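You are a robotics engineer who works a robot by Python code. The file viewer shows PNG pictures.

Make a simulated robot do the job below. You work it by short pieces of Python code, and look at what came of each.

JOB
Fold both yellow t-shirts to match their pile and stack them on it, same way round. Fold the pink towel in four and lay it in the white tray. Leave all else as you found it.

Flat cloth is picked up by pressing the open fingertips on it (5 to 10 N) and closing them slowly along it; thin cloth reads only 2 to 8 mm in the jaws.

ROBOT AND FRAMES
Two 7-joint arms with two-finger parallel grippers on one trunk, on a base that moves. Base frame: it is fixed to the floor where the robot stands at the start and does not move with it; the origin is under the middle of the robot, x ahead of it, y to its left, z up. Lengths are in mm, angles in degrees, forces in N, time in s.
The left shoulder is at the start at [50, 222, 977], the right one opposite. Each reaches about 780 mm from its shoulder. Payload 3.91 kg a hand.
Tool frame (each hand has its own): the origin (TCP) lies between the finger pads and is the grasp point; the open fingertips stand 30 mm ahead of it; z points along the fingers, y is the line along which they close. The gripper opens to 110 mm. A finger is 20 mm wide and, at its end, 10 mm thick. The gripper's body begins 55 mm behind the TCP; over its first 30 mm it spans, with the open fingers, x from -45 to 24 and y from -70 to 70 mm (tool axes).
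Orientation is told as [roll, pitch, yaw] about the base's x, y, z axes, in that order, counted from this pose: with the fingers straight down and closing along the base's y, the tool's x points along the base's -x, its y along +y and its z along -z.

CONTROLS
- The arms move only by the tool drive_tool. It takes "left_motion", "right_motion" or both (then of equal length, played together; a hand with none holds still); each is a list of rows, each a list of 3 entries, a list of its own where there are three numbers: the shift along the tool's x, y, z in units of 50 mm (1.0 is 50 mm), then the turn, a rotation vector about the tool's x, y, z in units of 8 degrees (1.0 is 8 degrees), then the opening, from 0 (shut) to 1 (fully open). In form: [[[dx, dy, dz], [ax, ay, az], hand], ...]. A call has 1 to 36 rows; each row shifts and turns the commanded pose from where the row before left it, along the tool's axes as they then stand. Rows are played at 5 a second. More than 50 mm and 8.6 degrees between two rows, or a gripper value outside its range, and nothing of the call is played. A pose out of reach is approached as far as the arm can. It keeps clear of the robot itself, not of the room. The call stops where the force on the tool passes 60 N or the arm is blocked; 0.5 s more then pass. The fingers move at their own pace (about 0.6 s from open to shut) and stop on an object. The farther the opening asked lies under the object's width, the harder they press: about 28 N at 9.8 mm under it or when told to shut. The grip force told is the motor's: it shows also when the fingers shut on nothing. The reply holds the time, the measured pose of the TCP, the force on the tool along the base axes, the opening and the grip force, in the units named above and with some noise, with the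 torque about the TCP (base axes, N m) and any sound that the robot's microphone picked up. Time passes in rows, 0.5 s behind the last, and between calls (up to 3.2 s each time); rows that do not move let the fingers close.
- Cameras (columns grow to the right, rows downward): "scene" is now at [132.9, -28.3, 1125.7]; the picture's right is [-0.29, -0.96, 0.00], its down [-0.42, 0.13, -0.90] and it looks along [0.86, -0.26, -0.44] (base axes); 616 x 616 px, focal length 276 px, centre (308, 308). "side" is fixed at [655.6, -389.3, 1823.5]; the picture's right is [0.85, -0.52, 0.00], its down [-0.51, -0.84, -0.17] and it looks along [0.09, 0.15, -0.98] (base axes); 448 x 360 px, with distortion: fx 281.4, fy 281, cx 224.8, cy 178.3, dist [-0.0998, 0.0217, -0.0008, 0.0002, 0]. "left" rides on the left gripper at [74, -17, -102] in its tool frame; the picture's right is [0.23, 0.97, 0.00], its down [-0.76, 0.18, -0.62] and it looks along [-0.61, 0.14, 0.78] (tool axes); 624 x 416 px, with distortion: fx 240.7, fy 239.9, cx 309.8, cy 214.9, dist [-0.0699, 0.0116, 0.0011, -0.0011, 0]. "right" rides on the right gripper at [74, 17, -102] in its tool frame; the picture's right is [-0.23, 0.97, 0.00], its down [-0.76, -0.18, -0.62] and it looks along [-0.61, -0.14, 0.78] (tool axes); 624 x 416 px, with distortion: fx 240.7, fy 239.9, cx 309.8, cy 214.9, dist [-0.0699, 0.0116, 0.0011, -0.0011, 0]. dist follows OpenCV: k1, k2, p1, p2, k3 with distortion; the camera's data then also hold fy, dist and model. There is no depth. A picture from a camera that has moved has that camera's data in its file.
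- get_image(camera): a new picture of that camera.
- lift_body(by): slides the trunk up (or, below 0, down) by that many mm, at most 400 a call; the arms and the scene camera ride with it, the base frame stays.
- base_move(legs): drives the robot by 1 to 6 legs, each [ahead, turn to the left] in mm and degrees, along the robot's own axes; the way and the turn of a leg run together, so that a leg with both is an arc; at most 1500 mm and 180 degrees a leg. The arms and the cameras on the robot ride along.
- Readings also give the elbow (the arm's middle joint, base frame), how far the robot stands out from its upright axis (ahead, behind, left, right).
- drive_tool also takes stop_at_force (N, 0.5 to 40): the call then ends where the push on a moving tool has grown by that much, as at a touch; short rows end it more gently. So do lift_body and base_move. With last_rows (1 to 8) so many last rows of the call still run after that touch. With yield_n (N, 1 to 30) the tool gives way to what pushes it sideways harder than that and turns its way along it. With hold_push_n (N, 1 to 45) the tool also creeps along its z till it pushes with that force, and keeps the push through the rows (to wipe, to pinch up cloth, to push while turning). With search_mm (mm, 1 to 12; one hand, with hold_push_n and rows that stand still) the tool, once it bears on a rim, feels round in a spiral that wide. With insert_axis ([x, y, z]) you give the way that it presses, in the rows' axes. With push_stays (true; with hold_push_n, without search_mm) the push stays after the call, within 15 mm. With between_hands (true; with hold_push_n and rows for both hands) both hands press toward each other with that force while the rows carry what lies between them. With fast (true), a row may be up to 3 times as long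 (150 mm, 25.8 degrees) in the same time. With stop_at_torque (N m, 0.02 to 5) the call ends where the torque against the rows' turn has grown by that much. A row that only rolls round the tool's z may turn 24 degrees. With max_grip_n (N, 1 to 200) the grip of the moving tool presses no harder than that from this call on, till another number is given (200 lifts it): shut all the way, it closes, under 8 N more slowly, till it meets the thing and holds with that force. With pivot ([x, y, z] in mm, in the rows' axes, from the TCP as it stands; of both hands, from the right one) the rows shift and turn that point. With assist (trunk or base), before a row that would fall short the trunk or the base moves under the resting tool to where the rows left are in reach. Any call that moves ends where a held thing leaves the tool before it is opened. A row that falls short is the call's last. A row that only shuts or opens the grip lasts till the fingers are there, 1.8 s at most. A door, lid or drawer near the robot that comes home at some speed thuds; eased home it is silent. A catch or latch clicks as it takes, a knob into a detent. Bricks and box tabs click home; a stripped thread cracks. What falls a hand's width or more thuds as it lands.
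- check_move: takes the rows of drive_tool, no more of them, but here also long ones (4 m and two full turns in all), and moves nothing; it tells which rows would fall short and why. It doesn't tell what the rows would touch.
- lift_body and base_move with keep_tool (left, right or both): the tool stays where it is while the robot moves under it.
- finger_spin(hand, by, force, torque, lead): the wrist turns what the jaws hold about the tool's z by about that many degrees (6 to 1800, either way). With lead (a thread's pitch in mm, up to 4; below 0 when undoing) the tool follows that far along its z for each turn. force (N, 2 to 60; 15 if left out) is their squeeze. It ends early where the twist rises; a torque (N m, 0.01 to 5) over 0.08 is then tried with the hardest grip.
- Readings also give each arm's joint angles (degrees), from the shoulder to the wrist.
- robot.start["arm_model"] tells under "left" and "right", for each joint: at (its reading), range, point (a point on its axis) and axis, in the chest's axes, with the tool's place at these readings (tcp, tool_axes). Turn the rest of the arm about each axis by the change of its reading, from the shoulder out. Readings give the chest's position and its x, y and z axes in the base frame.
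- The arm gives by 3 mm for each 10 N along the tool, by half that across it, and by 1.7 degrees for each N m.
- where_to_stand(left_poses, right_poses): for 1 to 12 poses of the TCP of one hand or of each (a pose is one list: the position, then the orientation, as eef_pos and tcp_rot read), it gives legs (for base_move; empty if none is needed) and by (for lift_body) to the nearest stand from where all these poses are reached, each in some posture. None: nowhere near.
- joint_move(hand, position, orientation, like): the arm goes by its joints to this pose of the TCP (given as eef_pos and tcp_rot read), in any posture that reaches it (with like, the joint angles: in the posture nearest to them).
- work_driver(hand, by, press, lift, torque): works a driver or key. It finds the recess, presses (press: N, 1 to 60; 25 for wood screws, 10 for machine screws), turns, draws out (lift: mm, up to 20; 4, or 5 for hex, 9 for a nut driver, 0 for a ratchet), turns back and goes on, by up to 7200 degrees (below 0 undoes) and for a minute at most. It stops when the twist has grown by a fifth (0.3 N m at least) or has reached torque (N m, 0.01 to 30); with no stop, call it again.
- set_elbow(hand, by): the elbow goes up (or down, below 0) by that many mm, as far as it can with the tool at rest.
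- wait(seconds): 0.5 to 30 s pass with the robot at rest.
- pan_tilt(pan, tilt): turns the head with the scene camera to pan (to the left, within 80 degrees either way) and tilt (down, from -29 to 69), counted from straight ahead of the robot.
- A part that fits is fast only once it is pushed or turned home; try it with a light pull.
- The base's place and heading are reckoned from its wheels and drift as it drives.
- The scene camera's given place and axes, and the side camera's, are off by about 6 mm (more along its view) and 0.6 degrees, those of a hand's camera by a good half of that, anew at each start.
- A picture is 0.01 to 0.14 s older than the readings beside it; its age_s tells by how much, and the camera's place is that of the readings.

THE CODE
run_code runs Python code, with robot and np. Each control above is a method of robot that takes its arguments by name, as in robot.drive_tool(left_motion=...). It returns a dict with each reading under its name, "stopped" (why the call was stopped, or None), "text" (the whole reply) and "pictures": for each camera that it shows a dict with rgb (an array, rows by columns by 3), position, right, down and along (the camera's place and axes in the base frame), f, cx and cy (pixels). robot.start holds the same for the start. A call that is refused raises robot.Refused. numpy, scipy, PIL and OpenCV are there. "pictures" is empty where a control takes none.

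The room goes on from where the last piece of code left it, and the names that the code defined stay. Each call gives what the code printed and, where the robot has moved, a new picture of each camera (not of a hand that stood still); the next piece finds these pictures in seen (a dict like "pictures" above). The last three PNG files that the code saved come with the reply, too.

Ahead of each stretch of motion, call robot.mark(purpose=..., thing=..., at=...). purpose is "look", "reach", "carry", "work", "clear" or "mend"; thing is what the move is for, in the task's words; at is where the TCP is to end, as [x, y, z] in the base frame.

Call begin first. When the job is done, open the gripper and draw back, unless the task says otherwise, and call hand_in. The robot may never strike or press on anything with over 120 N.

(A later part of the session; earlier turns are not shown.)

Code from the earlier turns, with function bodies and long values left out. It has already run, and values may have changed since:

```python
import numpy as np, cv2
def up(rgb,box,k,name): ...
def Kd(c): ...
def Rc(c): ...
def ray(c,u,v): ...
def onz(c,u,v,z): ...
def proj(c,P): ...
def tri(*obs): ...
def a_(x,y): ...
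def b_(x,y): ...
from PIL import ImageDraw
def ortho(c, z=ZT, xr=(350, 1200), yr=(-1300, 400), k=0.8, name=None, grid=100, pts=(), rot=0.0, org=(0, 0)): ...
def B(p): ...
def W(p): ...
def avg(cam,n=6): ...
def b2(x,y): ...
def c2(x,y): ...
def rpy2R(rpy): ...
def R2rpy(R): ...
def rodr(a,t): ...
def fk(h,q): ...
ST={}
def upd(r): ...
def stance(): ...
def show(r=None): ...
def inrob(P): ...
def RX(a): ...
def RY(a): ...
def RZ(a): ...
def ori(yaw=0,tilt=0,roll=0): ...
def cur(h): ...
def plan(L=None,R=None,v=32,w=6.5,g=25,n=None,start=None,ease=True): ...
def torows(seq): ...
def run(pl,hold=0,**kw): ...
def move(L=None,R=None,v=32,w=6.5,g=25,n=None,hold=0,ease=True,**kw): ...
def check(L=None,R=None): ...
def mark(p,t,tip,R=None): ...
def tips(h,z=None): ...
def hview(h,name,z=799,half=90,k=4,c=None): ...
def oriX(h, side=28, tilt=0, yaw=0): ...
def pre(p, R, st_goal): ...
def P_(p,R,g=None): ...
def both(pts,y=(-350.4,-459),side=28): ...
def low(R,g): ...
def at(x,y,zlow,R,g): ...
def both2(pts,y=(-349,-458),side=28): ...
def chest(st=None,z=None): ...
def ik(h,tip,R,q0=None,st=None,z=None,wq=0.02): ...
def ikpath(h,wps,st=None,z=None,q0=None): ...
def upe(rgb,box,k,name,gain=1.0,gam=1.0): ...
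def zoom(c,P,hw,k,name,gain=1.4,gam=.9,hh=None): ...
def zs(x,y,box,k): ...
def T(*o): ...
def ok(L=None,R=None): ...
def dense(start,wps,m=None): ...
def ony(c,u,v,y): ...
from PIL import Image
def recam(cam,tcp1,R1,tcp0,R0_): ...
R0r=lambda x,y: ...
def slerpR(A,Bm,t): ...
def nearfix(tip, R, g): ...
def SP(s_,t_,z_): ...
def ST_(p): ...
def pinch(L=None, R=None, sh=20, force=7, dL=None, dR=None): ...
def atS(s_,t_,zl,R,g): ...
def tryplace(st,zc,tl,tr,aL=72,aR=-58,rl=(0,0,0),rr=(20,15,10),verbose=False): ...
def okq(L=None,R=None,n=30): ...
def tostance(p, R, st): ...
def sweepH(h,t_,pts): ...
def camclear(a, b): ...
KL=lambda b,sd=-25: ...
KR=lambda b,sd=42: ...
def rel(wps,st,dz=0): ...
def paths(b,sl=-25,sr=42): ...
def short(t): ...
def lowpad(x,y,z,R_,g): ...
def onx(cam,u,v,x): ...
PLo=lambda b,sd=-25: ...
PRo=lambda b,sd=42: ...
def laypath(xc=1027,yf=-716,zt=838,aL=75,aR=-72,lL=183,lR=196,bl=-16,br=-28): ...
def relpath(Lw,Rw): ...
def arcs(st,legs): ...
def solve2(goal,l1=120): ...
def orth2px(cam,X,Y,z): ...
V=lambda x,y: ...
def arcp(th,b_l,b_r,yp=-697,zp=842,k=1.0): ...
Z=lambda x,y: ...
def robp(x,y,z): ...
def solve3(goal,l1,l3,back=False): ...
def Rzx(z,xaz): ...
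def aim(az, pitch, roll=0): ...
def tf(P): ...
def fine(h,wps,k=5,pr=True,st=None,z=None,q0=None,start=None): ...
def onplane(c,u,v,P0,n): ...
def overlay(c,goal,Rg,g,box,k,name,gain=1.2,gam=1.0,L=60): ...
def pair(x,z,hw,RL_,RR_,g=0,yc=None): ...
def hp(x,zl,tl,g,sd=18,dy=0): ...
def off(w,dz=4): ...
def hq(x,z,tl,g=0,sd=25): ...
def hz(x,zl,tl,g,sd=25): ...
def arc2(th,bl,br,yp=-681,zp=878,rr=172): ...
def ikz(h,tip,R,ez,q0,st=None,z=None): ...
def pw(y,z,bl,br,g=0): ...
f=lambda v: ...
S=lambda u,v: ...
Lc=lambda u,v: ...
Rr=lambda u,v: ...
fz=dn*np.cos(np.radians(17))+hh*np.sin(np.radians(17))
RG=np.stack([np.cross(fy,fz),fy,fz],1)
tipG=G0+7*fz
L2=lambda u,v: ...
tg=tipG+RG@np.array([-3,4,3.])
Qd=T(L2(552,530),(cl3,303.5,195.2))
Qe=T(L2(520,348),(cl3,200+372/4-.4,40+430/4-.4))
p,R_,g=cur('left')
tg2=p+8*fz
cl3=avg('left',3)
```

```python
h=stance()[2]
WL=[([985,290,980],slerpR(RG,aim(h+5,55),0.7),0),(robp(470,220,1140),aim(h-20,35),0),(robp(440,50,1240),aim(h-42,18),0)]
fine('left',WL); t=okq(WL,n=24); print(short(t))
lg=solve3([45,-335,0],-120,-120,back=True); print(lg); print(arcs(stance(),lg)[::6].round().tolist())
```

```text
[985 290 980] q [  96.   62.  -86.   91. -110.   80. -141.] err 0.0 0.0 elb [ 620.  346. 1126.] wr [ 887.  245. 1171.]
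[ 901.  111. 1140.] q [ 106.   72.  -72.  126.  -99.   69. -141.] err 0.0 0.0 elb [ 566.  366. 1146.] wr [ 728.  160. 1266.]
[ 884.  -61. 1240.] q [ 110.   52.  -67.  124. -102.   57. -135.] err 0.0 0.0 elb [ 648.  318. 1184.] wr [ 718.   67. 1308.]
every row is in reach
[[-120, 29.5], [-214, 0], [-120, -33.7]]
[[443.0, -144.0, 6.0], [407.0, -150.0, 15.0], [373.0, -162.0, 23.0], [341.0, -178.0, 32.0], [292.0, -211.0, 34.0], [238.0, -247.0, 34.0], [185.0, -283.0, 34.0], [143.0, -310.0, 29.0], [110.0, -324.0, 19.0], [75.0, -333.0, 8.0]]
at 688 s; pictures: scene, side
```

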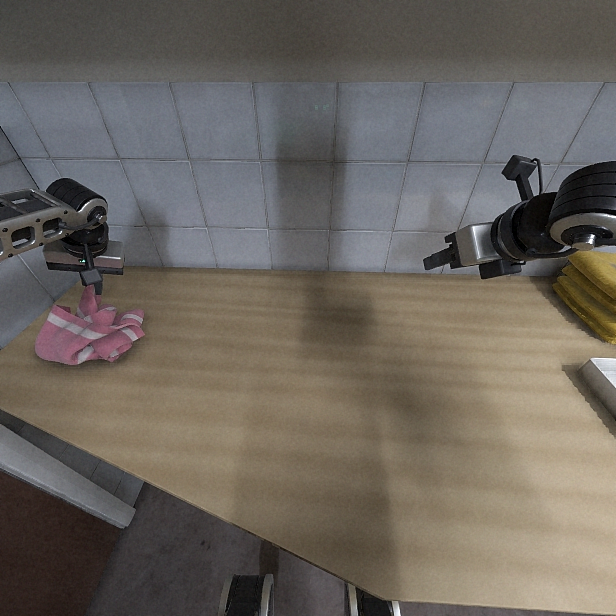

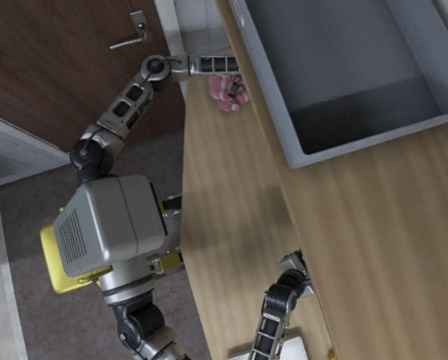

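```python
WL=[([1000,285,980],slerpR(RG,aim(h+5,55),0.7),0),(robp(530,200,1130),aim(h-20,36),0),(robp(460,30,1235),aim(h-40,18),0)]
fine('left',WL)
mark('carry','pink towel',[505,-305,1235],aim(-40,18))
r=move(L=WL,v=30)
if not r['stopped']:
    r=robot.base_move(legs=lg); upd(r); show(); print(r['stopped'],cur('left')[0])
```

```text
[1000  285  980] q [  96.   59.  -86.   87. -110.   79. -142.] err 0.0 0.0 elb [ 634.  338. 1127.] wr [ 902.  240. 1171.]
[ 962.   95. 1130.] q [ 103.   62.  -75.  115. -104.   67. -142.] err 0.0 0.0 elb [ 617.  345. 1149.] wr [ 791.  144. 1259.]
[ 905.  -80. 1235.] q [ 108.   46.  -67.  121. -109.   59. -131.] err 0.0 0.0 elb [ 673.  299. 1185.] wr [ 735.   43. 1303.]
t 693.3 stop None stance [ 448.6 -143.1    4.2] chest z 1109.8
  left p [ 880.7  -60.  1245.4] rpyB [ -0.3 -72.3 -35.9] F [ 2.6  1.1 -0.8] gap 3.0 gf 23.0 elb [ 668.3  301.4 1185. ] q [ 108.   47.  -68.  121. -109.   58. -132.]
  right p [ 984.1 -336.8  990.8] rpyB [  -0.1   45.2 -160.9] F [-1.7 -1.5  0.6] gap 50.0 gf 0.0 elb [ 675.8 -598.6 1184. ] q [ 121.   60. -124.  116. -115.   44.   54.]
  tip left [ 903.8  -76.9 1236.3] err [-1.3  2.6  1.3] ang 0.5 rows 21
["left joints allow a turn about the tool's z of: [40.0, -340.0]", 'stops so far: 2']
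t 698.5 stop None stance [  47.2 -328.9   -1.1] chest z 1109.8
  left p [ 487.8 -285.8 1245.5] rpyB [ -0.9 -72.2 -40.9] F [ 0.6 -0.5 -1.5] gap 3.0 gf 22.7 elb [ 310.3   94.6 1184. ] q [ 108.   47.  -67.  121. -108.   58. -132.]
  right p [ 563.8 -570.9  990.7] rpyB [  -0.1   45.2 -166.4] F [-3.  -1.5  0.5] gap 50.0 gf 0.1 elb [ 232.4 -802.5 1183. ] q [ 121.   60. -124.  116. -116.   44.   54.]
None [ 509.1 -304.8 1236.3]
at 698 s; pictures: scene, right, left, side
```

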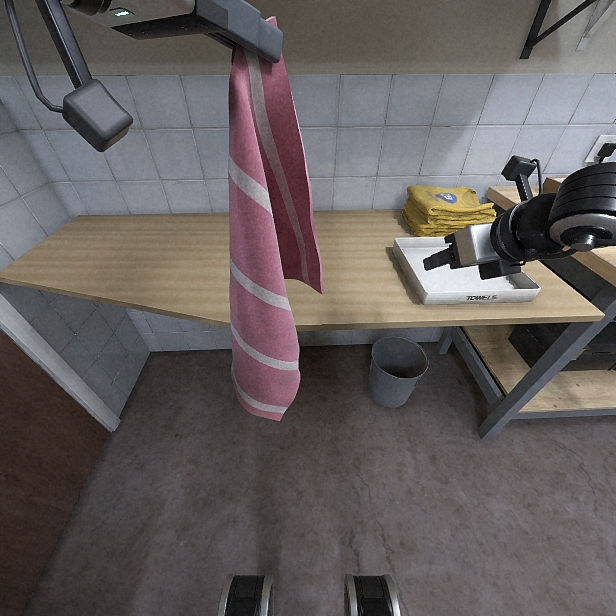

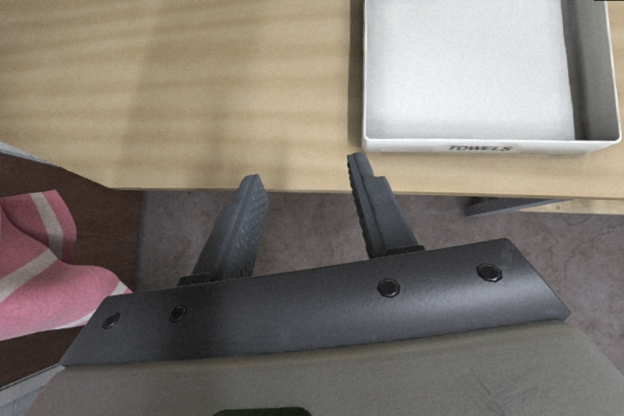

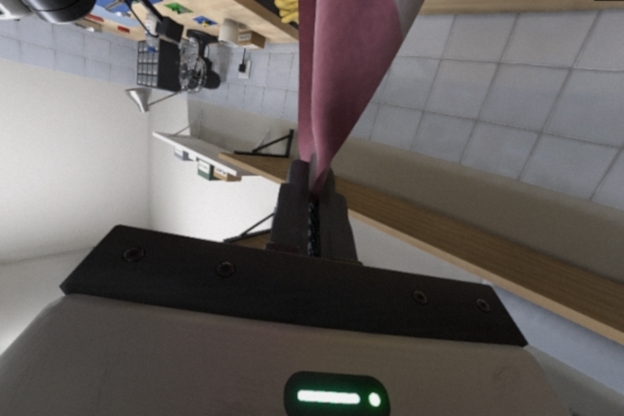

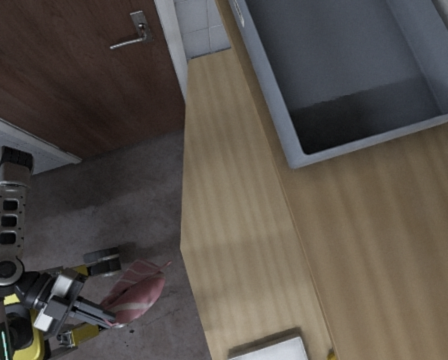

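```python
r=robot.wait(seconds=1.5); upd(r)
cs=avg('scene',6); cr_=avg('right',6); sd=avg('side',8)
upe(cs['rgb'],(190,0,370,440),2.8,'a.png',1.1,1.0)
upe(cr_['rgb'],(0,160,200,380),5,'b.png',1.1,1.0)
upe(sd['rgb'],(85,240,195,345),9,'c.png',1.4,1.0)
```

```text
Traceback (most recent call last):
  File "code252", line 3, in <module>
    upe(cs['rgb'],(190,0,370,440),2.8,'a.png',1.1,1.0)
    ~~~^^^^^^^^^^^^^^^^^^^^^^^^^^^^^^^^^^^^^^^^^^^^^^^
  File "code43", line 6, in upe
    Image.fromarray((a*255).astype(np.uint8)).resize(((x1-x0)*k,(y1-y0)*k),Image.LANCZOS).save(name)
    ~~~~~~~~~~~~~~~~~~~~~~~~~~~~~~~~~~~~~~~~~~~~~~~~^^^^^^^^^^^^^^^^^^^^^^^^^^^^^^^^^^^^^
TypeError: 'float' object cannot be interpreted as an integer
at 704 s; pictures: scene, side
```

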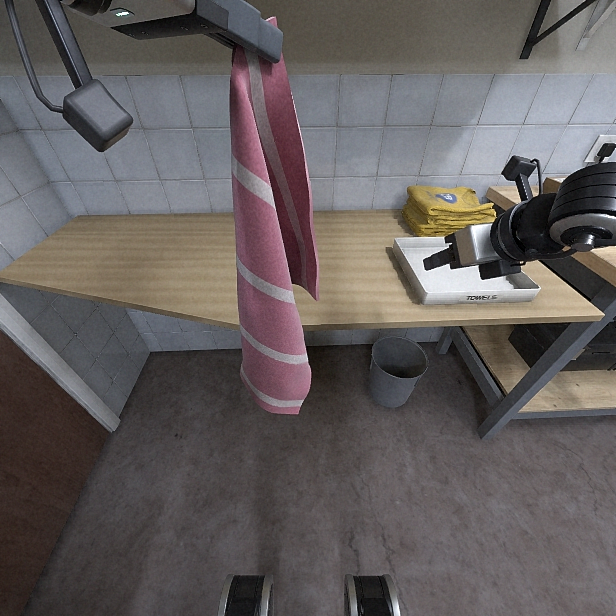

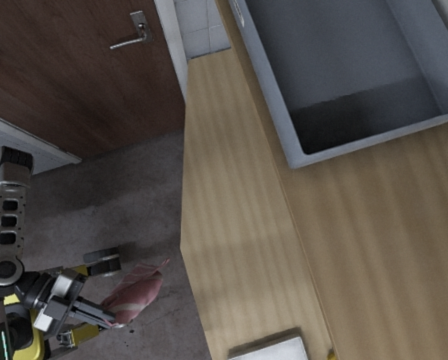

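```python
cs=avg('scene',4); cr_=avg('right',4); sd=avg('side',8)
upe(cs['rgb'],(190,0,370,440),3,'a.png',1.1,1.0)
upe(cr_['rgb'],(0,160,200,380),5,'b.png',1.1,1.0)
upe(sd['rgb'],(85,240,195,345),9,'c.png',1.4,1.0)
```

```text
at 706 s; pictures: a.png, b.png, c.png
```

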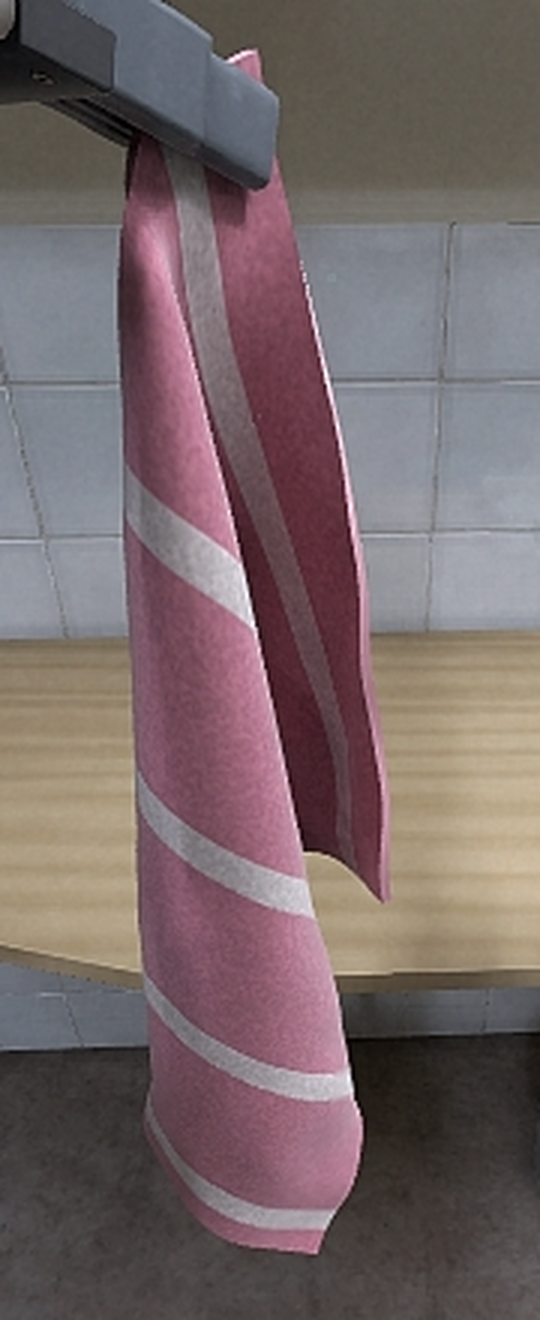

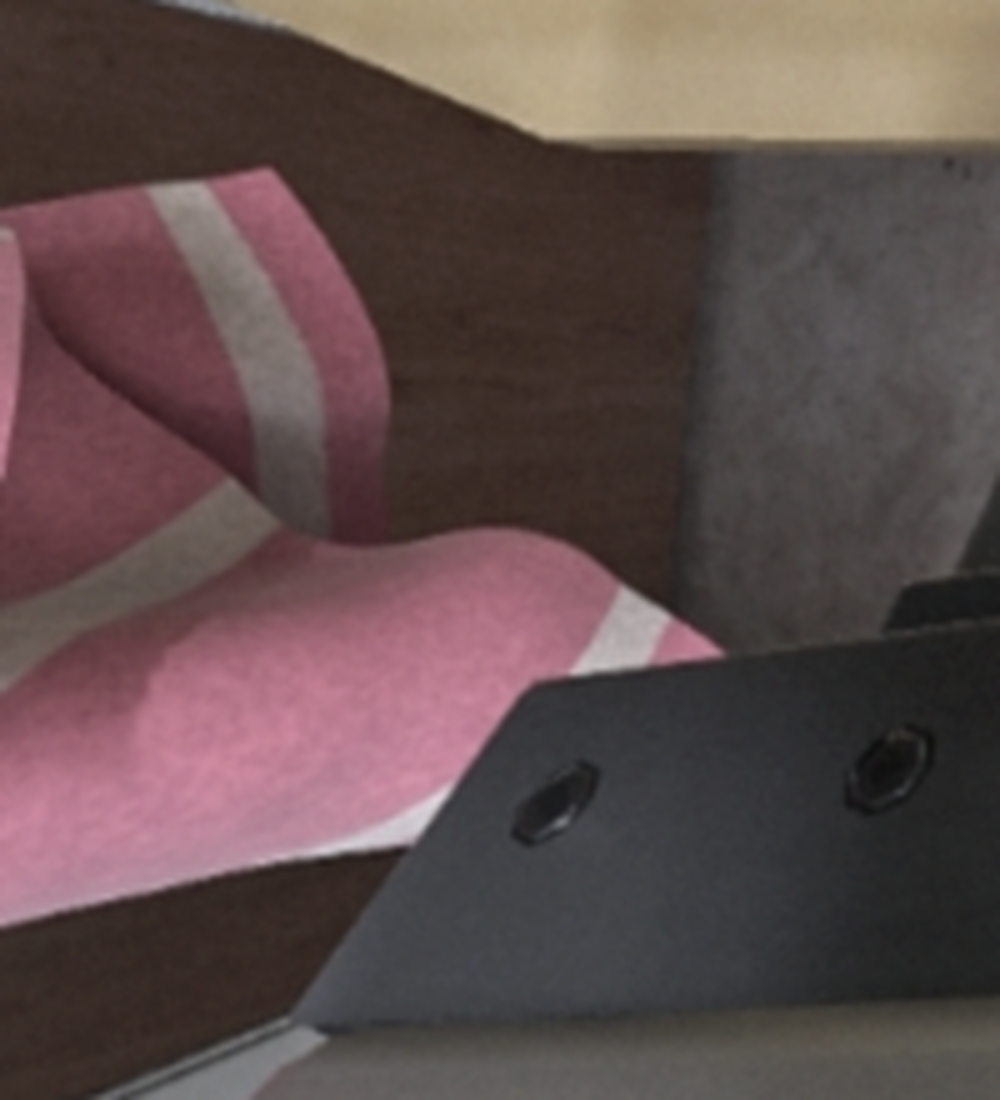

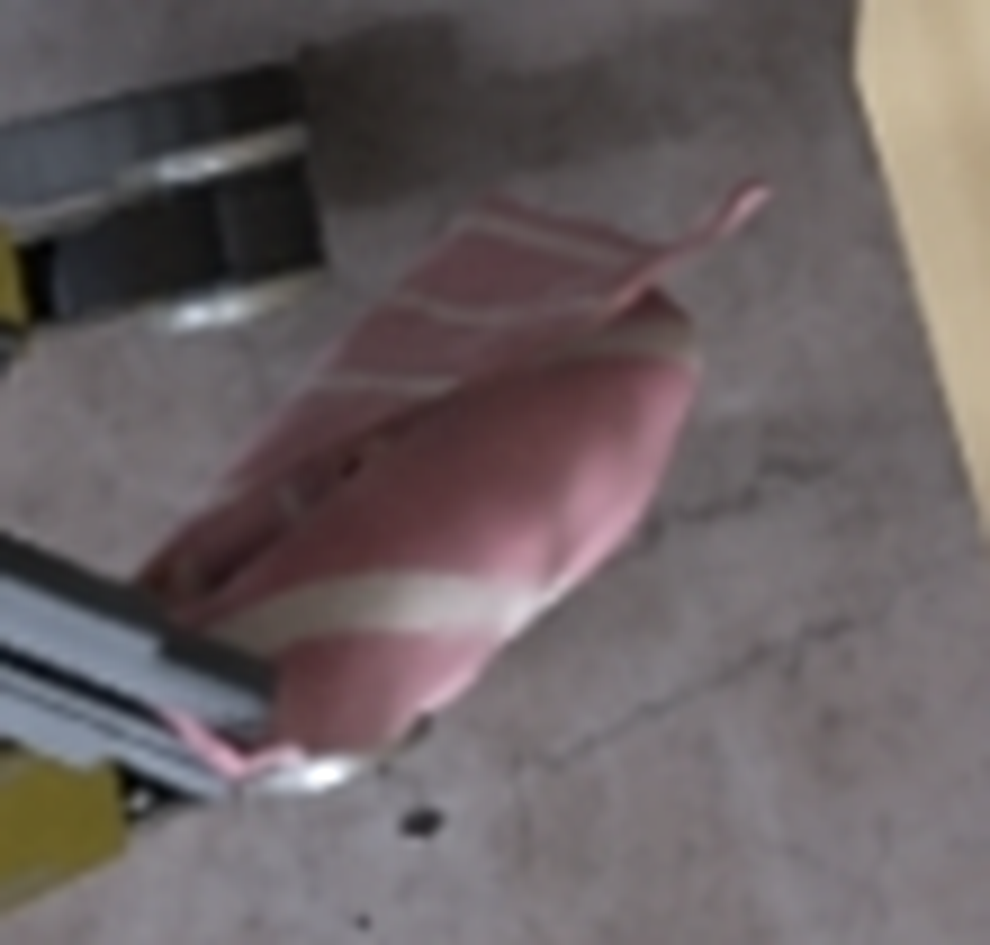

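```python
S=lambda u,v:(cs,190+u/3-.33,v/3-.33); Rr=lambda u,v:(cr_,u/5-.4,160+v/5-.4)
print('A',cur('left')[0])
for X in (480,500,520,540,560):
    Pb=onx(*S(387,902),X); print(Pb.round(),proj(cr_,W(Pb[None])).round(1))
print('low')
for X in (420,450,480,510):
    Pb=onx(*S(319,1252),X); print(Pb.round(),proj(cr_,W(Pb[None])).round(1))
print('Rcorner')
for Y in (-300,-260,-220,-180):
    Pb=ony(*Rr(272,168),Y); print(Pb.round(),proj(cs,W(Pb[None])).round(1))
c=cs; print('kink',B(onz(c,232,325,800)).round(),B(onz(c,603,316,800)).round())
print('side kink',B(onz(sd,85+853/9,240+72/9,800)).round())
A_=cur('left')[0]
print('side A at z',B(onz(sd,85+238/9,240+775/9,1252)).round())
```

```text
A [ 508.8 -304.9 1236.3]
[ 480. -352.  972.] [[ 31.9 300. ]]
[ 500. -353.  955.] [[ 60.9 272.2]]
[ 520. -355.  938.] [[ 85.6 248.5]]
[ 540. -356.  921.] [[107.1 228.1]]
[ 560. -358.  903.] [[125.9 210.4]]
low
[ 420. -313.  740.] [[179.1 300.3]]
[ 450. -311.  680.] [[200.6 277.5]]
[ 480. -309.  620.] [[217.5 259.7]]
[ 510. -307.  559.] [[231.  245.5]]
Rcorner
[ 571. -300.  936.] [[286.3 282.9]]
[ 574. -260.  912.] [[265.3 292.7]]
[ 577. -220.  888.] [[245.8 301.9]]
[ 580. -180.  864.] [[227.5 310.5]]
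kink [ 603. -173.  800.] [  612. -1007.   800.]
side kink [ 557. -237.  800.]
side A at z [ 461. -336. 1252.]
at 706 s; pictures: none, as the robot has not moved
```

```python
Ks=np.array([557,-237,800.]); Kr=B(onz(cr_,540/5,160+137/5,800)); print('kink R cam',Kr.round())
print([B(onz(cs,u,v,800)).round() for u,v in ((330,323),(450,320),(600,316))])
sd2=dict(sd); off=np.array([46,29,0.]); sd2['position']=np.array(sd['position'])+W(off)-W(np.zeros(3))
Sd=lambda u,v:(sd2,85+u/9-.44,240+v/9-.44)
for nm,(u,v) in dict(tip=(765,185),bulge=(700,360),e2=(640,520),c=(495,195)).items():
    for z in (1100,1000,950,900,850,800,750):
        P=B(onz(*Sd(u,v),z)); print(nm,P.round(),((proj(cs,W(P[None]))[0]-[190,0])*3).round(),((proj(cr_,W(P[None]))[0]-[0,160])*5).round())
```

```text
kink R cam [ 602. -198.  800.]
[array([ 604., -388.,  800.]), array([ 607., -656.,  800.]), array([  612., -1001.,   800.])]
tip [ 621. -223. 1100.] [122. 530.] [-19564.  -5175.]
tip [ 599. -228. 1000.] [157. 730.] [-507.  -92.]
tip [ 588. -231.  950.] [172. 814.] [-32.  59.]
tip [ 578. -233.  900.] [186. 890.] [252. 156.]
tip [ 567. -236.  850.] [198. 959.] [457. 227.]
tip [ 556. -238.  800.] [ 209. 1022.] [615. 282.]
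tip [ 545. -241.  750.] [ 219. 1079.] [742. 325.]
bulge [ 590. -264. 1100.] [197. 550.] [-19398.  -3635.]
bulge [ 564. -275. 1000.] [235. 761.] [-350.  125.]
bulge [ 551. -280.  950.] [251. 850.] [100. 247.]
bulge [ 539. -285.  900.] [266. 931.] [383. 329.]
bulge [ 526. -291.  850.] [ 279. 1004.] [589. 389.]
bulge [ 513. -296.  800.] [ 291. 1070.] [747. 434.]
bulge [ 500. -301.  750.] [ 302. 1131.] [871. 469.]
e2 [ 562. -301. 1100.] [272. 570.] [-19693.  -1945.]
e2 [ 533. -317. 1000.] [313. 793.] [-205.  348.]
e2 [ 518. -325.  950.] [331. 887.] [235. 442.]
e2 [ 503. -333.  900.] [346. 972.] [519. 506.]
e2 [ 488. -341.  850.] [ 361. 1050.] [724. 551.]
e2 [ 473. -349.  800.] [ 374. 1120.] [880. 585.]
e2 [ 458. -357.  750.] [ 386. 1185.] [1001.  611.]
c [ 547. -204. 1100.] [ 48. 584.] [-29553.  -1358.]
c [ 515. -207. 1000.] [ 87. 816.] [-767.  415.]
c [ 499. -208.  950.] [104. 914.] [-192.  483.]
c [ 483. -209.  900.] [ 119. 1002.] [122. 534.]
c [ 467. -210.  850.] [ 133. 1083.] [341. 573.]
c [ 451. -212.  800.] [ 145. 1156.] [509. 603.]
c [ 435. -213.  750.] [ 156. 1224.] [642. 626.]
at 706 s; pictures: none, as the robot has not moved
```

```python
cs=avg('scene',1); cr_=avg('right',1); sd=avg('side',4); sd2=dict(sd); sd2['position']=np.array(sd['position'])+W(off)-W(np.zeros(3))
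def over(c,box,k,P,name,gain=1.2):
    upe(c['rgb'],box,k,name,gain,1.0); im=Image.open(name); d=ImageDraw.Draw(im)
    for i,q in enumerate(proj(c,W(np.array(P)))):
        u,v=(q[0]-box[0]+.5)*k,(q[1]-box[1]+.5)*k; d.ellipse([u-4,v-4,u+4,v+4],outline=(0,255,0)); d.text((u+5,v),str(int(P[i][0])),fill=(0,255,0))
    im.save(name)
Ps=[onx(cs,318.7,300.3,X) for X in range(420,581,20)]
over(sd2,(85,240,205,355),8,Ps,'c.png',1.4); over(cr_,(0,160,200,400),4,Ps,'b.png'); over(cs,(190,0,370,440),2,Ps[:1],'a.png')
```

```text
at 706 s; pictures: c.png, b.png, a.png
```

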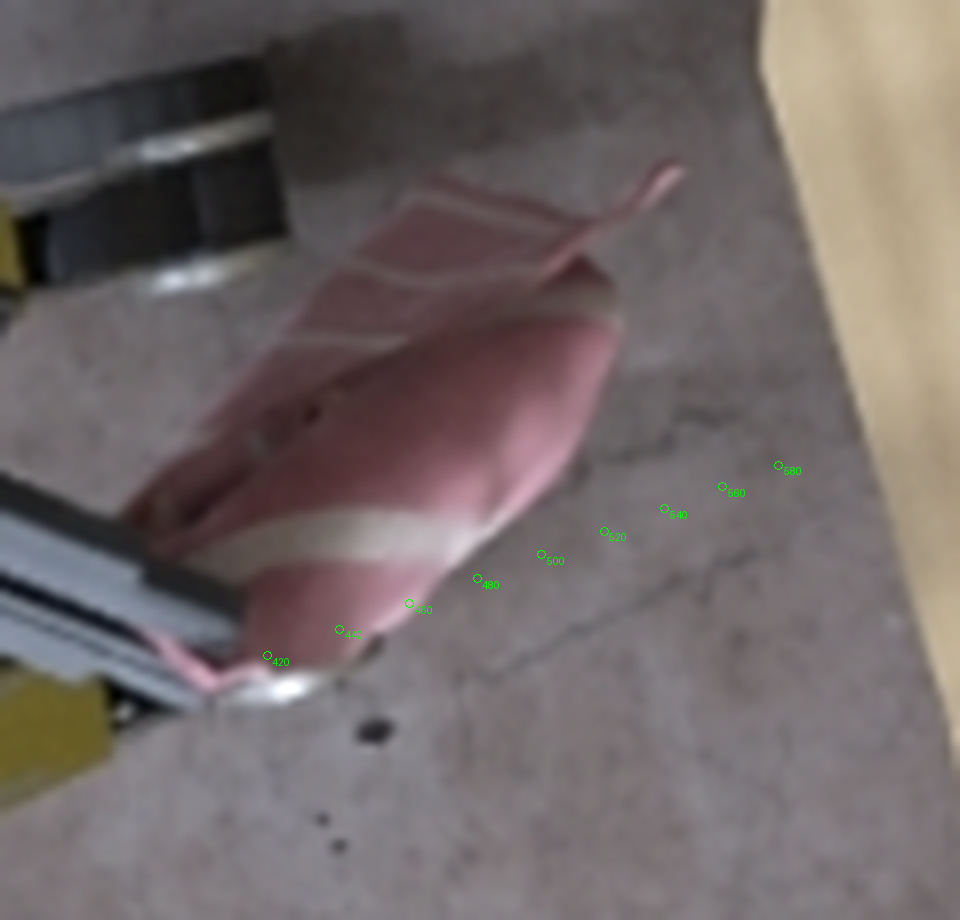

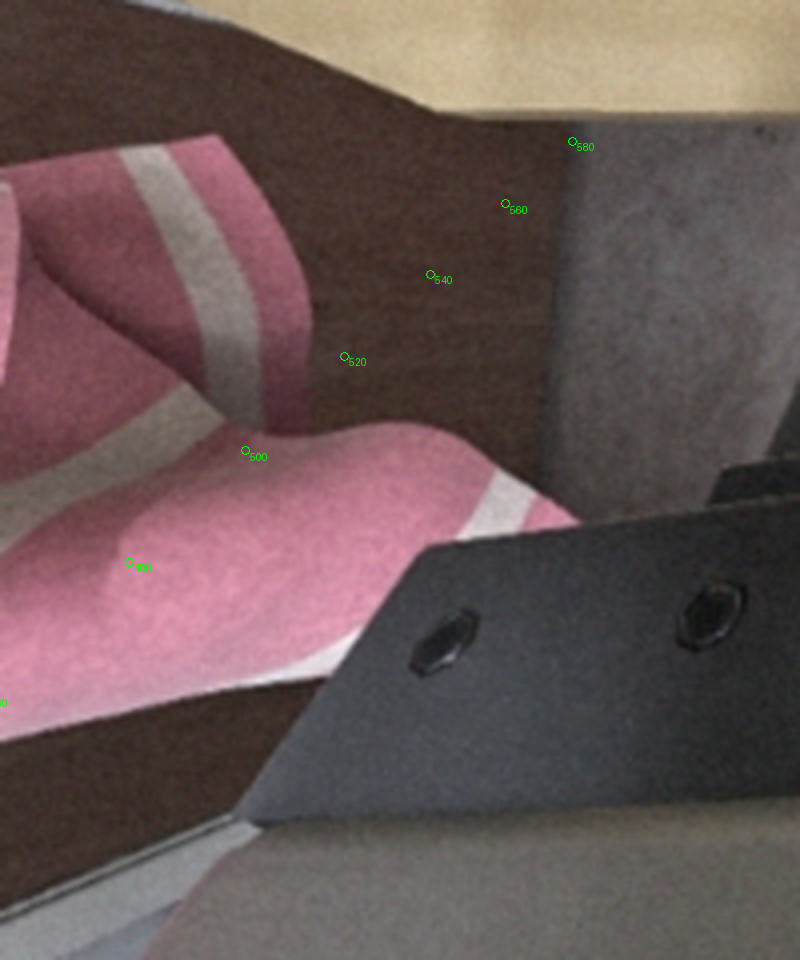

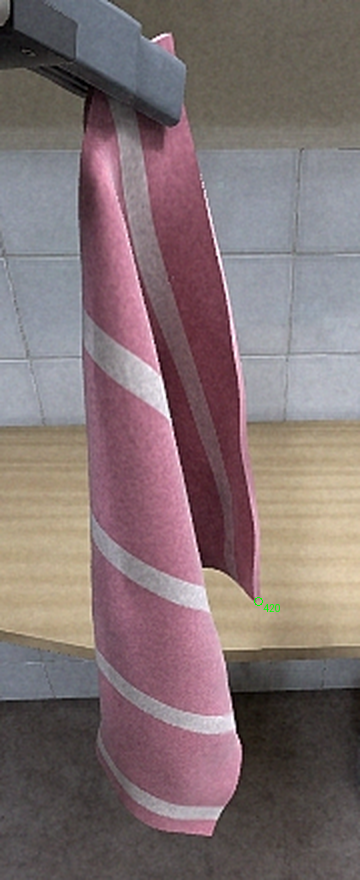

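```python
WL=[([560,-225,1255],aim(10,18),0)]
WR=[([520,-470,1010],aim(35,27,180),50),([490,-400,1045],aim(50,12,180),50)]
fine('left',WL); fine('right',WR+[([570,-290,1025],aim(50,5,180),50)]); print(short(okq(WL,WR,n=14)))
```

```text
[ 560 -225 1255] q [ 121.   30.  -80.  111. -129.  102.  -99.] err 0.0 0.0 elb [ 332.   18. 1252.] wr [ 354. -261. 1323.]
[ 520 -470 1010] q [ 116.   68. -119.  133. -138.   31.   61.] err 0.0 0.0 elb [ 207. -823. 1157.] wr [ 359. -582. 1110.]
[ 490 -400 1045] q [  98.   67. -103.  135. -163.   18.   73.] err 0.0 0.0 elb [ 222. -821. 1124.] wr [ 352. -565. 1091.]
[ 570 -290 1025] q [  62.   37.  -71.  113. -163.   25.   53.] err 0.0 0.0 elb [ 314. -719.  999.] wr [ 429. -458. 1044.]
every row is in reach
at 706 s; pictures: scene, side
```

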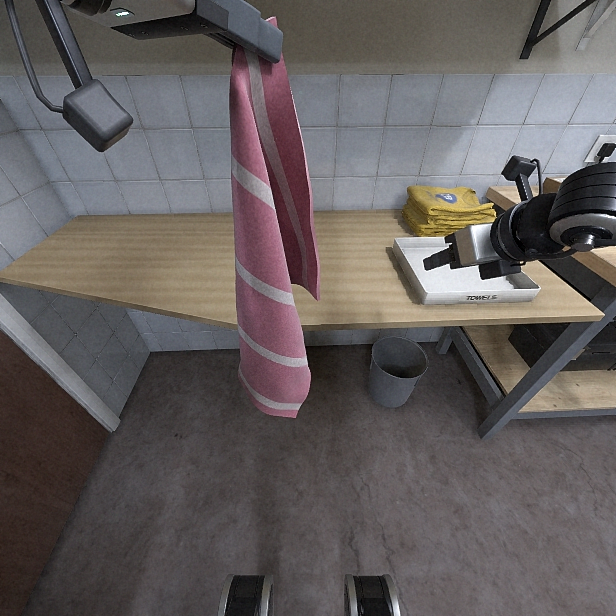

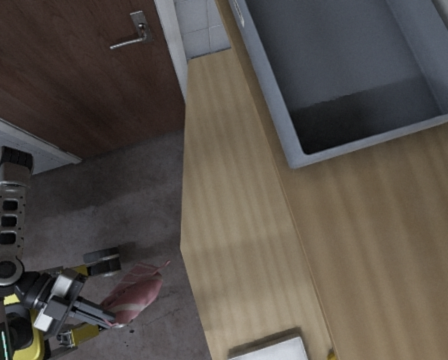

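```python
for az,pt in ((50,15),(60,15),(70,15),(80,15),(90,15),(35,15),(20,15)):
    for ez in (950,1020,1100):
        o=[]
        for d in (-120,20):
            R_=aim(az,pt,180); tp=np.array([560,-295,1020.])+d*R_[:,2]
            q,e,el=ikz('right',tp,R_,ez,np.array([90,50,-90,120,-120,40,54.])); o.append((q.round().astype(int).tolist(),round(e,1)))
        print(az,pt,ez,o)
for az,pt in ((20,18),(30,18),(30,30),(40,30)):
    print(az,pt,ik('left',[560,-205,1255],aim(az,pt),np.array([121,30,-80,111,-129,102,-99.]))[0].round())
```

```text
50 15 950 [([38, 46, -31, 136, -125, 52, 17], np.float64(0.0)), ([52, 26, -52, 112, -140, 45, 20], np.float64(0.0))]
50 15 1020 [([55, 58, -51, 136, -129, 39, 31], np.float64(0.0)), ([68, 34, -72, 112, -145, 34, 41], np.float64(0.0))]
50 15 1100 [([86, 64, -86, 136, -142, 27, 53], np.float64(0.0)), ([88, 36, -95, 112, -160, 26, 71], np.float64(0.0))]
60 15 950 [([38, 45, -26, 125, -101, 50, -8], np.float64(0.0)), ([51, 27, -48, 106, -118, 42, -2], np.float64(0.0))]
60 15 1020 [([53, 58, -48, 125, -95, 34, -4], np.float64(0.0)), ([68, 35, -70, 106, -117, 27, 12], np.float64(0.0))]
60 15 1100 [([85, 65, -85, 125, -88, 17, -3], np.float64(0.0)), ([88, 37, -95, 106, -133, 13, 41], np.float64(0.0))]
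70 15 950 [([41, 42, -25, 113, -83, 57, -29], np.float64(0.0)), ([52, 25, -45, 99, -98, 46, -24], np.float64(0.0))]
70 15 1020 [([56, 55, -48, 113, -67, 41, -35], np.float64(0.0)), ([68, 34, -68, 99, -84, 29, -24], np.float64(0.0))]
70 15 1100 [([86, 62, -85, 113, -41, 26, -53], np.float64(0.0)), ([88, 37, -95, 99, -52, 13, -42], np.float64(0.0))]
80 15 950 [([46, 34, -23, 98, -74, 71, -43], np.float64(0.0)), ([53, 21, -41, 91, -84, 56, -40], np.float64(0.0))]
80 15 1020 [([61, 49, -49, 98, -53, 54, -52], np.float64(0.0)), ([68, 32, -66, 91, -62, 38, -48], np.float64(0.0))]
80 15 1100 [([86, 56, -86, 98, -26, 42, -70], np.float64(0.0)), ([88, 35, -94, 91, -25, 26, -71], np.float64(0.0))]
90 15 950 [([51, 21, -14, 81, -78, 90, -52], np.float64(0.0)), ([53, 15, -35, 80, -79, 69, -52], np.float64(0.0))]
90 15 1020 [([65, 40, -49, 81, -49, 70, -62], np.float64(0.0)), ([69, 27, -64, 80, -52, 52, -61], np.float64(0.0))]
90 15 1100 [([87, 47, -86, 81, -21, 59, -79], np.float64(0.0)), ([88, 31, -95, 80, -17, 41, -81], np.float64(0.0))]
35 15 950 [([47, 36, -46, 143, -154, 71, 43], np.float64(12.0)), ([53, 23, -57, 116, -163, 58, 42], np.float64(1.0))]
35 15 1020 [([64, 46, -63, 143, -156, 64, 59], np.float64(12.0)), ([67, 28, -71, 116, -163, 54, 58], np.float64(1.3))]
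35 15 1100 [([87, 50, -86, 143, -159, 58, 77], np.float64(11.9)), ([81, 30, -86, 116, -163, 51, 72], np.float64(2.1))]
20 15 950 [([82, 25, -81, 143, -163, 99, 83], np.float64(6.4)), ([89, 22, -94, 115, -163, 72, 87], np.float64(3.4))]
20 15 1020 [([86, 25, -85, 143, -163, 99, 87], np.float64(6.6)), ([95, 21, -100, 115, -163, 71, 94], np.float64(2.7))]
20 15 1100 [([91, 25, -90, 143, -163, 98, 93], np.float64(7.1)), ([102, 19, -108, 115, -163, 70, 103], np.float64(1.8))]
20 18 [ 122.   27.  -83.  108. -130.  110.  -95.]
30 18 [ 127.   20.  -90.  101. -126.  114.  -88.]
30 30 [ 127.   20.  -85.   92. -116.  114.  -93.]
40 30 [ 133.   14.  -96.   85. -109.  114.  -86.]
at 706 s; pictures: none, as the robot has not moved
```

```python
WL=[([560,-215,1255],aim(16,18),0)]
WR=[([525,-490,985],aim(40,33,180),50),([495,-410,1045],aim(58,20,180),50)]
fine('right',WR); t=okq(WL,WR,n=14); print(short(t))
mark('reach','pink towel',[560,-290,1020],aim(58,20,180))
r=move(L=WL,R=WR,n=16)
r=robot.wait(seconds=2); upd(r)
cs=avg('scene',2); cr_=avg('right',2); sd=avg('side',4)
upe(cs['rgb'],(170,0,400,440),3,'a.png',1.1,1.0)
upe(cr_['rgb'],(150,0,470,260),3,'b.png',1.2,1.0)
```

```text
[ 525 -490  985] q [ 121.   68. -126.  127. -115.   24.   35.] err 0.0 0.0 elb [ 201. -824. 1164.] wr [ 384. -609. 1105.]
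[ 495 -410 1045] q [ 119.   64. -121.  128.  -83.    9.    1.] err 0.0 0.0 elb [ 219. -816. 1170.] wr [ 385. -585. 1120.]
every row is in reach
t 709.6 stop None stance [  47.1 -328.9   -1.1] chest z 1109.5
  left p [ 532.3 -222.6 1264.4] rpyB [ -0.6 -72.1  16.6] F [ 1.3 -0.1 -1.3] gap 3.0 gf 22.9 elb [ 326.7   10.  1268. ] q [ 125.   28.  -85.  109. -127.  105.  -94.]
  right p [ 479.8 -433.5 1055.8] rpyB [   0.1   70.1 -122.1] F [-4.2 -3.4 -1.9] gap 50.0 gf 0.1 elb [ 216.2 -815.9 1163. ] q [ 116.   65. -117.  128.  -84.   11.    1.]
  tip left [ 559.7 -214.8 1255.2] err [-0.3  0.2  0.2] ang 0.2 rows 16
  tip right [ 494.9 -409.6 1045.6] err [-0.1  0.4  0.6] ang 0.2 rows 16
["left joints allow a turn about the tool's z of: [90.0, -270.0]", "right joints allow a turn about the tool's z of: [330.0, -170.0]", 'stops so far: 2']
at 712 s; pictures: scene, right, left, side, a.png, b.png
```

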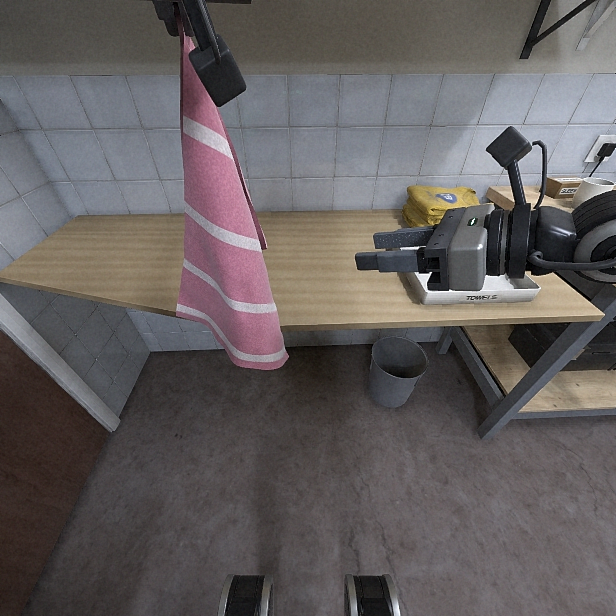

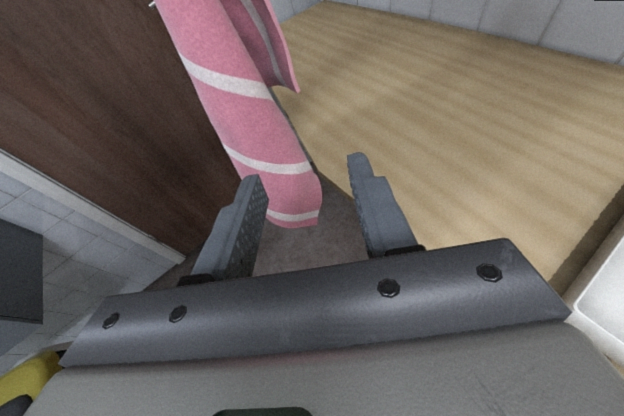

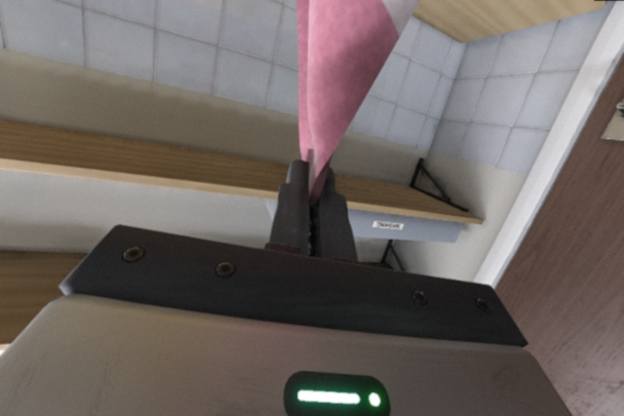

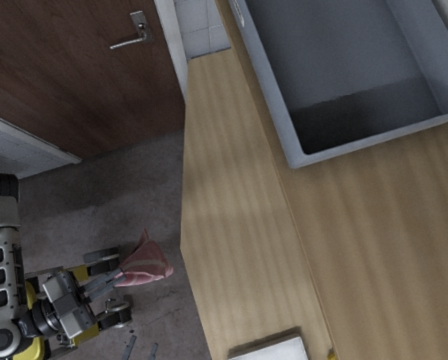

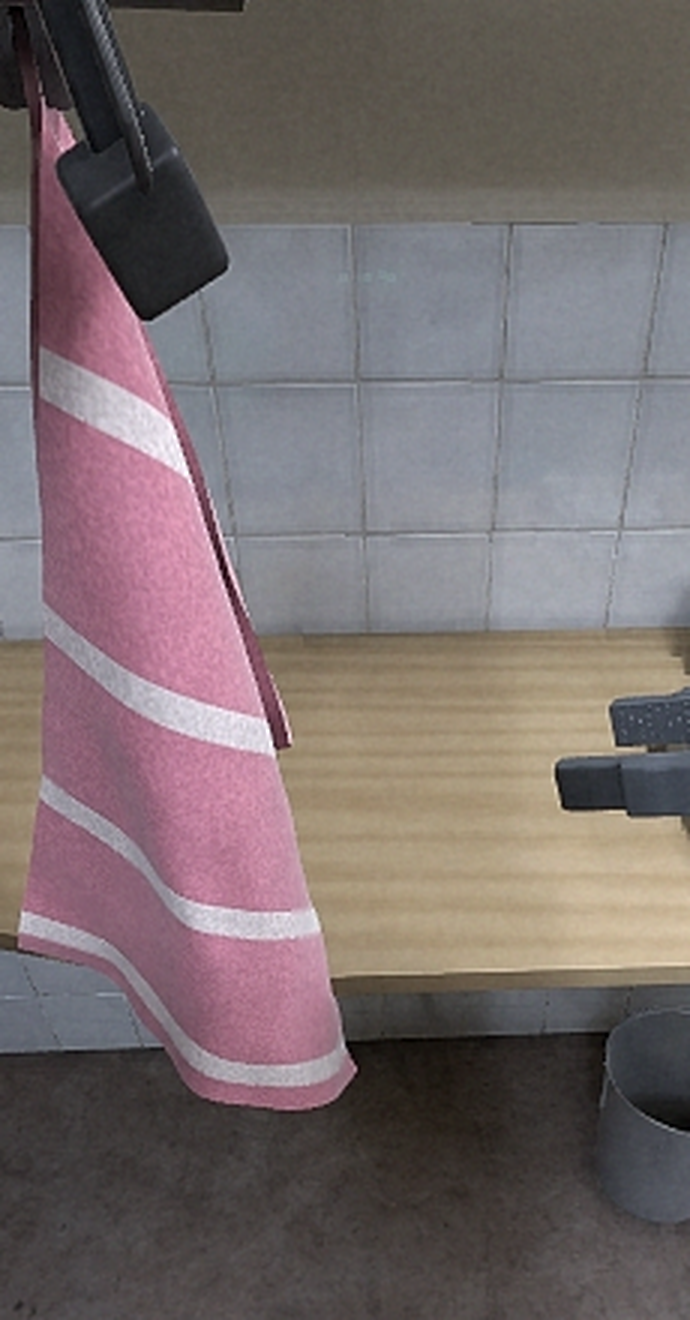

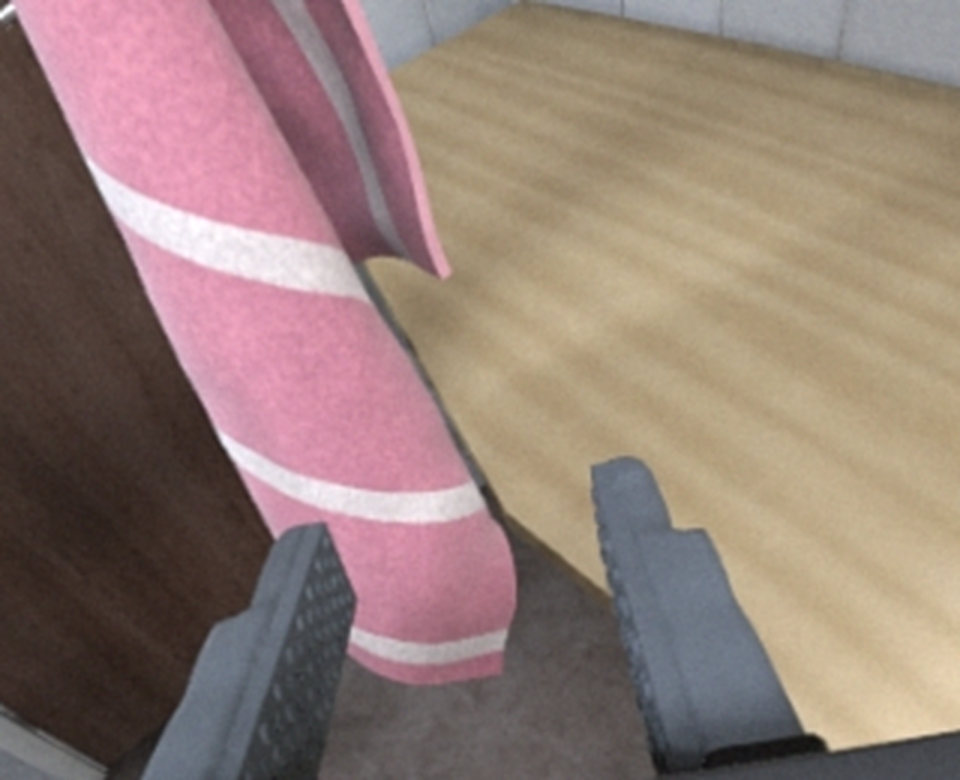

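```python
def pinkmask(c):
    a=c['rgb'].astype(int); return (a[...,0]-a[...,1]>28)&(a[...,2]-a[...,1]>3)
def cornerR(c,box):
    m=pinkmask(c)[box[1]:box[3],box[0]:box[2]]; v,u=np.nonzero(m); i=np.argmax(u+0.3*v); return u[i]+box[0],v[i]+box[1]
o=[]
for i in range(6):
    a=robot.get_image(camera='right'); c=a['pictures']['right']; o.append(cornerR(c,(280,60,330,105)))
print(o)
cs=avg('scene',2); cr_=avg('right',2)
upe(cs['rgb'],(230,200,290,270),12,'a.png',1.1,1.0)
upe(cr_['rgb'],(230,0,330,120),8,'b.png',1.2,1.0)
```

```text
[(np.int64(298), np.int64(90)), (np.int64(298), np.int64(91)), (np.int64(298), np.int64(90)), (np.int64(298), np.int64(91)), (np.int64(298), np.int64(91)), (np.int64(298), np.int64(91))]
at 712 s; pictures: a.png, b.png
```

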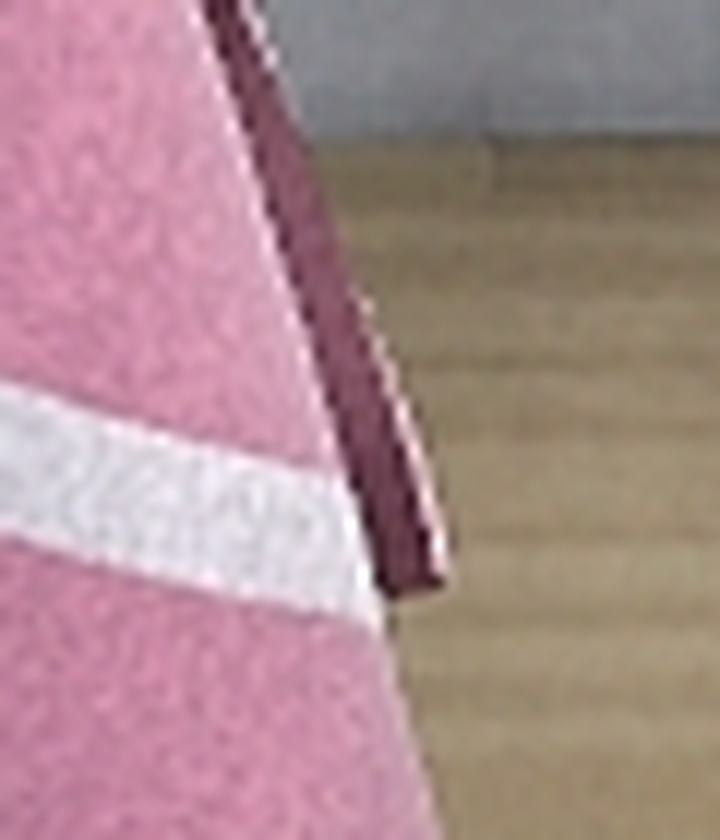

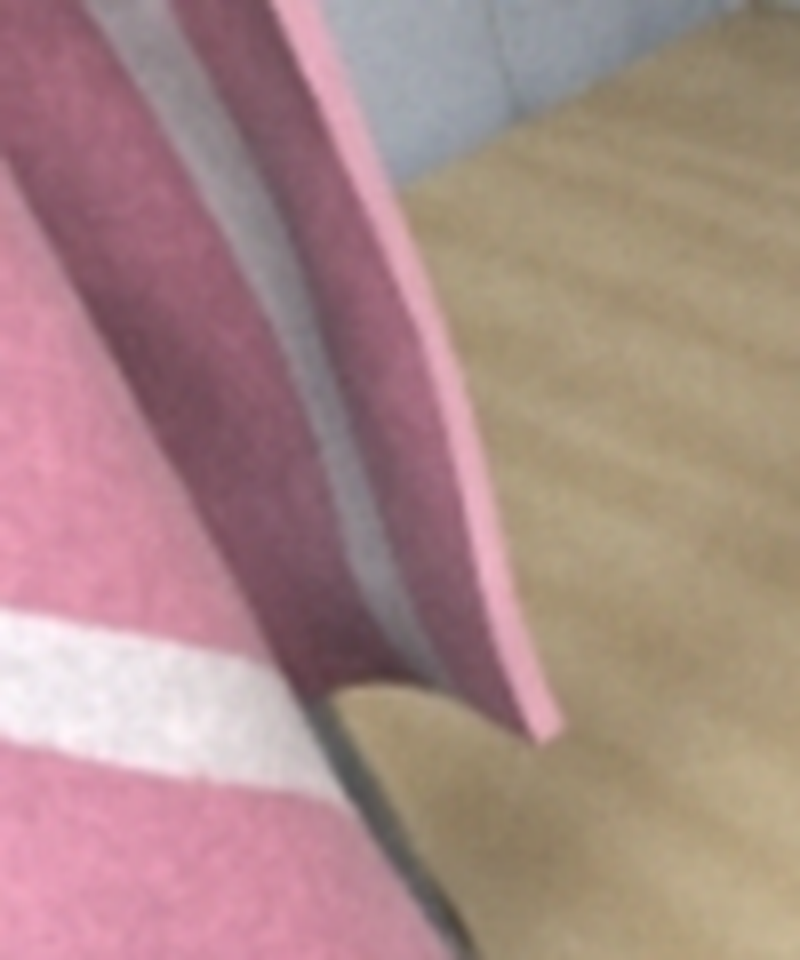

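```python
S=lambda u,v:(cs,230+u/12-.46,200+v/12-.46); Rr=lambda u,v:(cr_,230+u/8-.44,v/8-.44)
Bc=T(S(443,587),Rr(553,737))
print('AB',np.linalg.norm(Bc-cur('left')[0]))
# points along the end edge: match by epipolar search
edgeR=[(553,737),(510,640),(483,540),(462,430),(432,320),(385,210),(335,90)]
def rayB(c,u,v):
    o=B(c['position']); d=B(np.array(c['position'])+100*ray(c,u,v)[1]) - o if isinstance(ray(c,u,v),tuple) else B(np.array(c['position'])+100*ray(c,u,v))-o
    return o,d/np.linalg.norm(d)
o1,d1=rayB(*S(443,587)); o2,d2=rayB(*S(255,10)); n=np.cross(d1,d2); n/=np.linalg.norm(n)
E=[onplane(*Rr(*p_),o1,n) for p_ in edgeR]; print(np.round(E))
ee=E[3]-E[0]; ee/=np.linalg.norm(ee); print('end edge dir',ee.round(2))
for p_ in ((450,690),(400,680),(330,695)):
    P=onplane(*Rr(*p_),Bc,ee); print('side edge',P.round(),(P-Bc).round(),np.degrees(np.arctan2(*(P-Bc)[[1,0]])).round(),((proj(cs,W(P[None]))[0]-[230,200]+.46)*12).round())
```

```text
[ 572.7 -270.8 1006.8] [array([-0.5, -1.4]), array([0.1, 2.2])]
AB 254.9133832342045
[[ 574. -270. 1009.]
 [ 573. -268. 1023.]
 [ 574. -265. 1036.]
 [ 577. -262. 1048.]
 [ 579. -260. 1060.]
 [ 578. -257. 1073.]
 [ 577. -255. 1085.]]
end edge dir [0.1 0.2 1. ]
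side edge [ 581. -225.  996.] [  8.  46. -10.] 80.0 [113. 611.]
side edge [ 580. -208.  993.] [  8.  63. -14.] 83.0 [ -3. 637.]
side edge [ 571. -198.  992.] [ -1.  73. -15.] 91.0 [-86. 680.]
at 712 s; pictures: none, as the robot has not moved
```

```python
o2,d2=rayB(*S(390,597)); n=np.cross(d1,d2); n/=np.linalg.norm(n)
for p_ in ((500,720),(450,692),(415,680),(330,695)):
    P=onplane(*Rr(*p_),o1,n); print(P.round(),(P-Bc).round(),np.linalg.norm(P-Bc).round(),np.degrees(np.arctan2(*(P-Bc)[[1,0]])).round())
o,d=rayB(*Rr(553,737)); print('view az',np.degrees(np.arctan2(d[1],d[0])),'pitch',np.degrees(np.arcsin(d[2])))
for p_,L_ in (((450,692),15),((450,692),20),((415,680),30),((415,680),38)):
    o,d=rayB(*Rr(*p_)); s_=np.linspace(200,330,400); P=o+s_[:,None]*d; k=np.argmin(np.abs(np.linalg.norm(P-Bc,axis=1)-L_)+(s_<np.linalg.norm(Bc-o))*100); print(L_,(P[k]-Bc).round(),np.degrees(np.arctan2(*(P[k]-Bc)[[1,0]])).round())
sd=avg('side',6); sd2=dict(sd); sd2['position']=np.array(sd['position'])+W(off)-W(np.zeros(3))
over(sd2,(95,215,205,325),9,[Bc,cur('left')[0]],'c.png',1.4)
```

```text
[ 589. -222.  986.] [ 17.  49. -21.] 56.0 71.0
[ 598. -187.  974.] [ 25.  84. -33.] 93.0 73.0
[ 599. -170.  970.] [ 26. 100. -37.] 110.0 75.0
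[ 574. -191.  988.] [  1.  79. -19.] 82.0 89.0
view az 63.37993862831457 pitch -29.89692874970303
15 [-8. 10. 10.] 128.0
20 [-4. 19.  5.] 102.0
30 [-4. 30.  4.] 98.0
38 [-1. 36. -0.] 92.0
at 712 s; pictures: c.png
```

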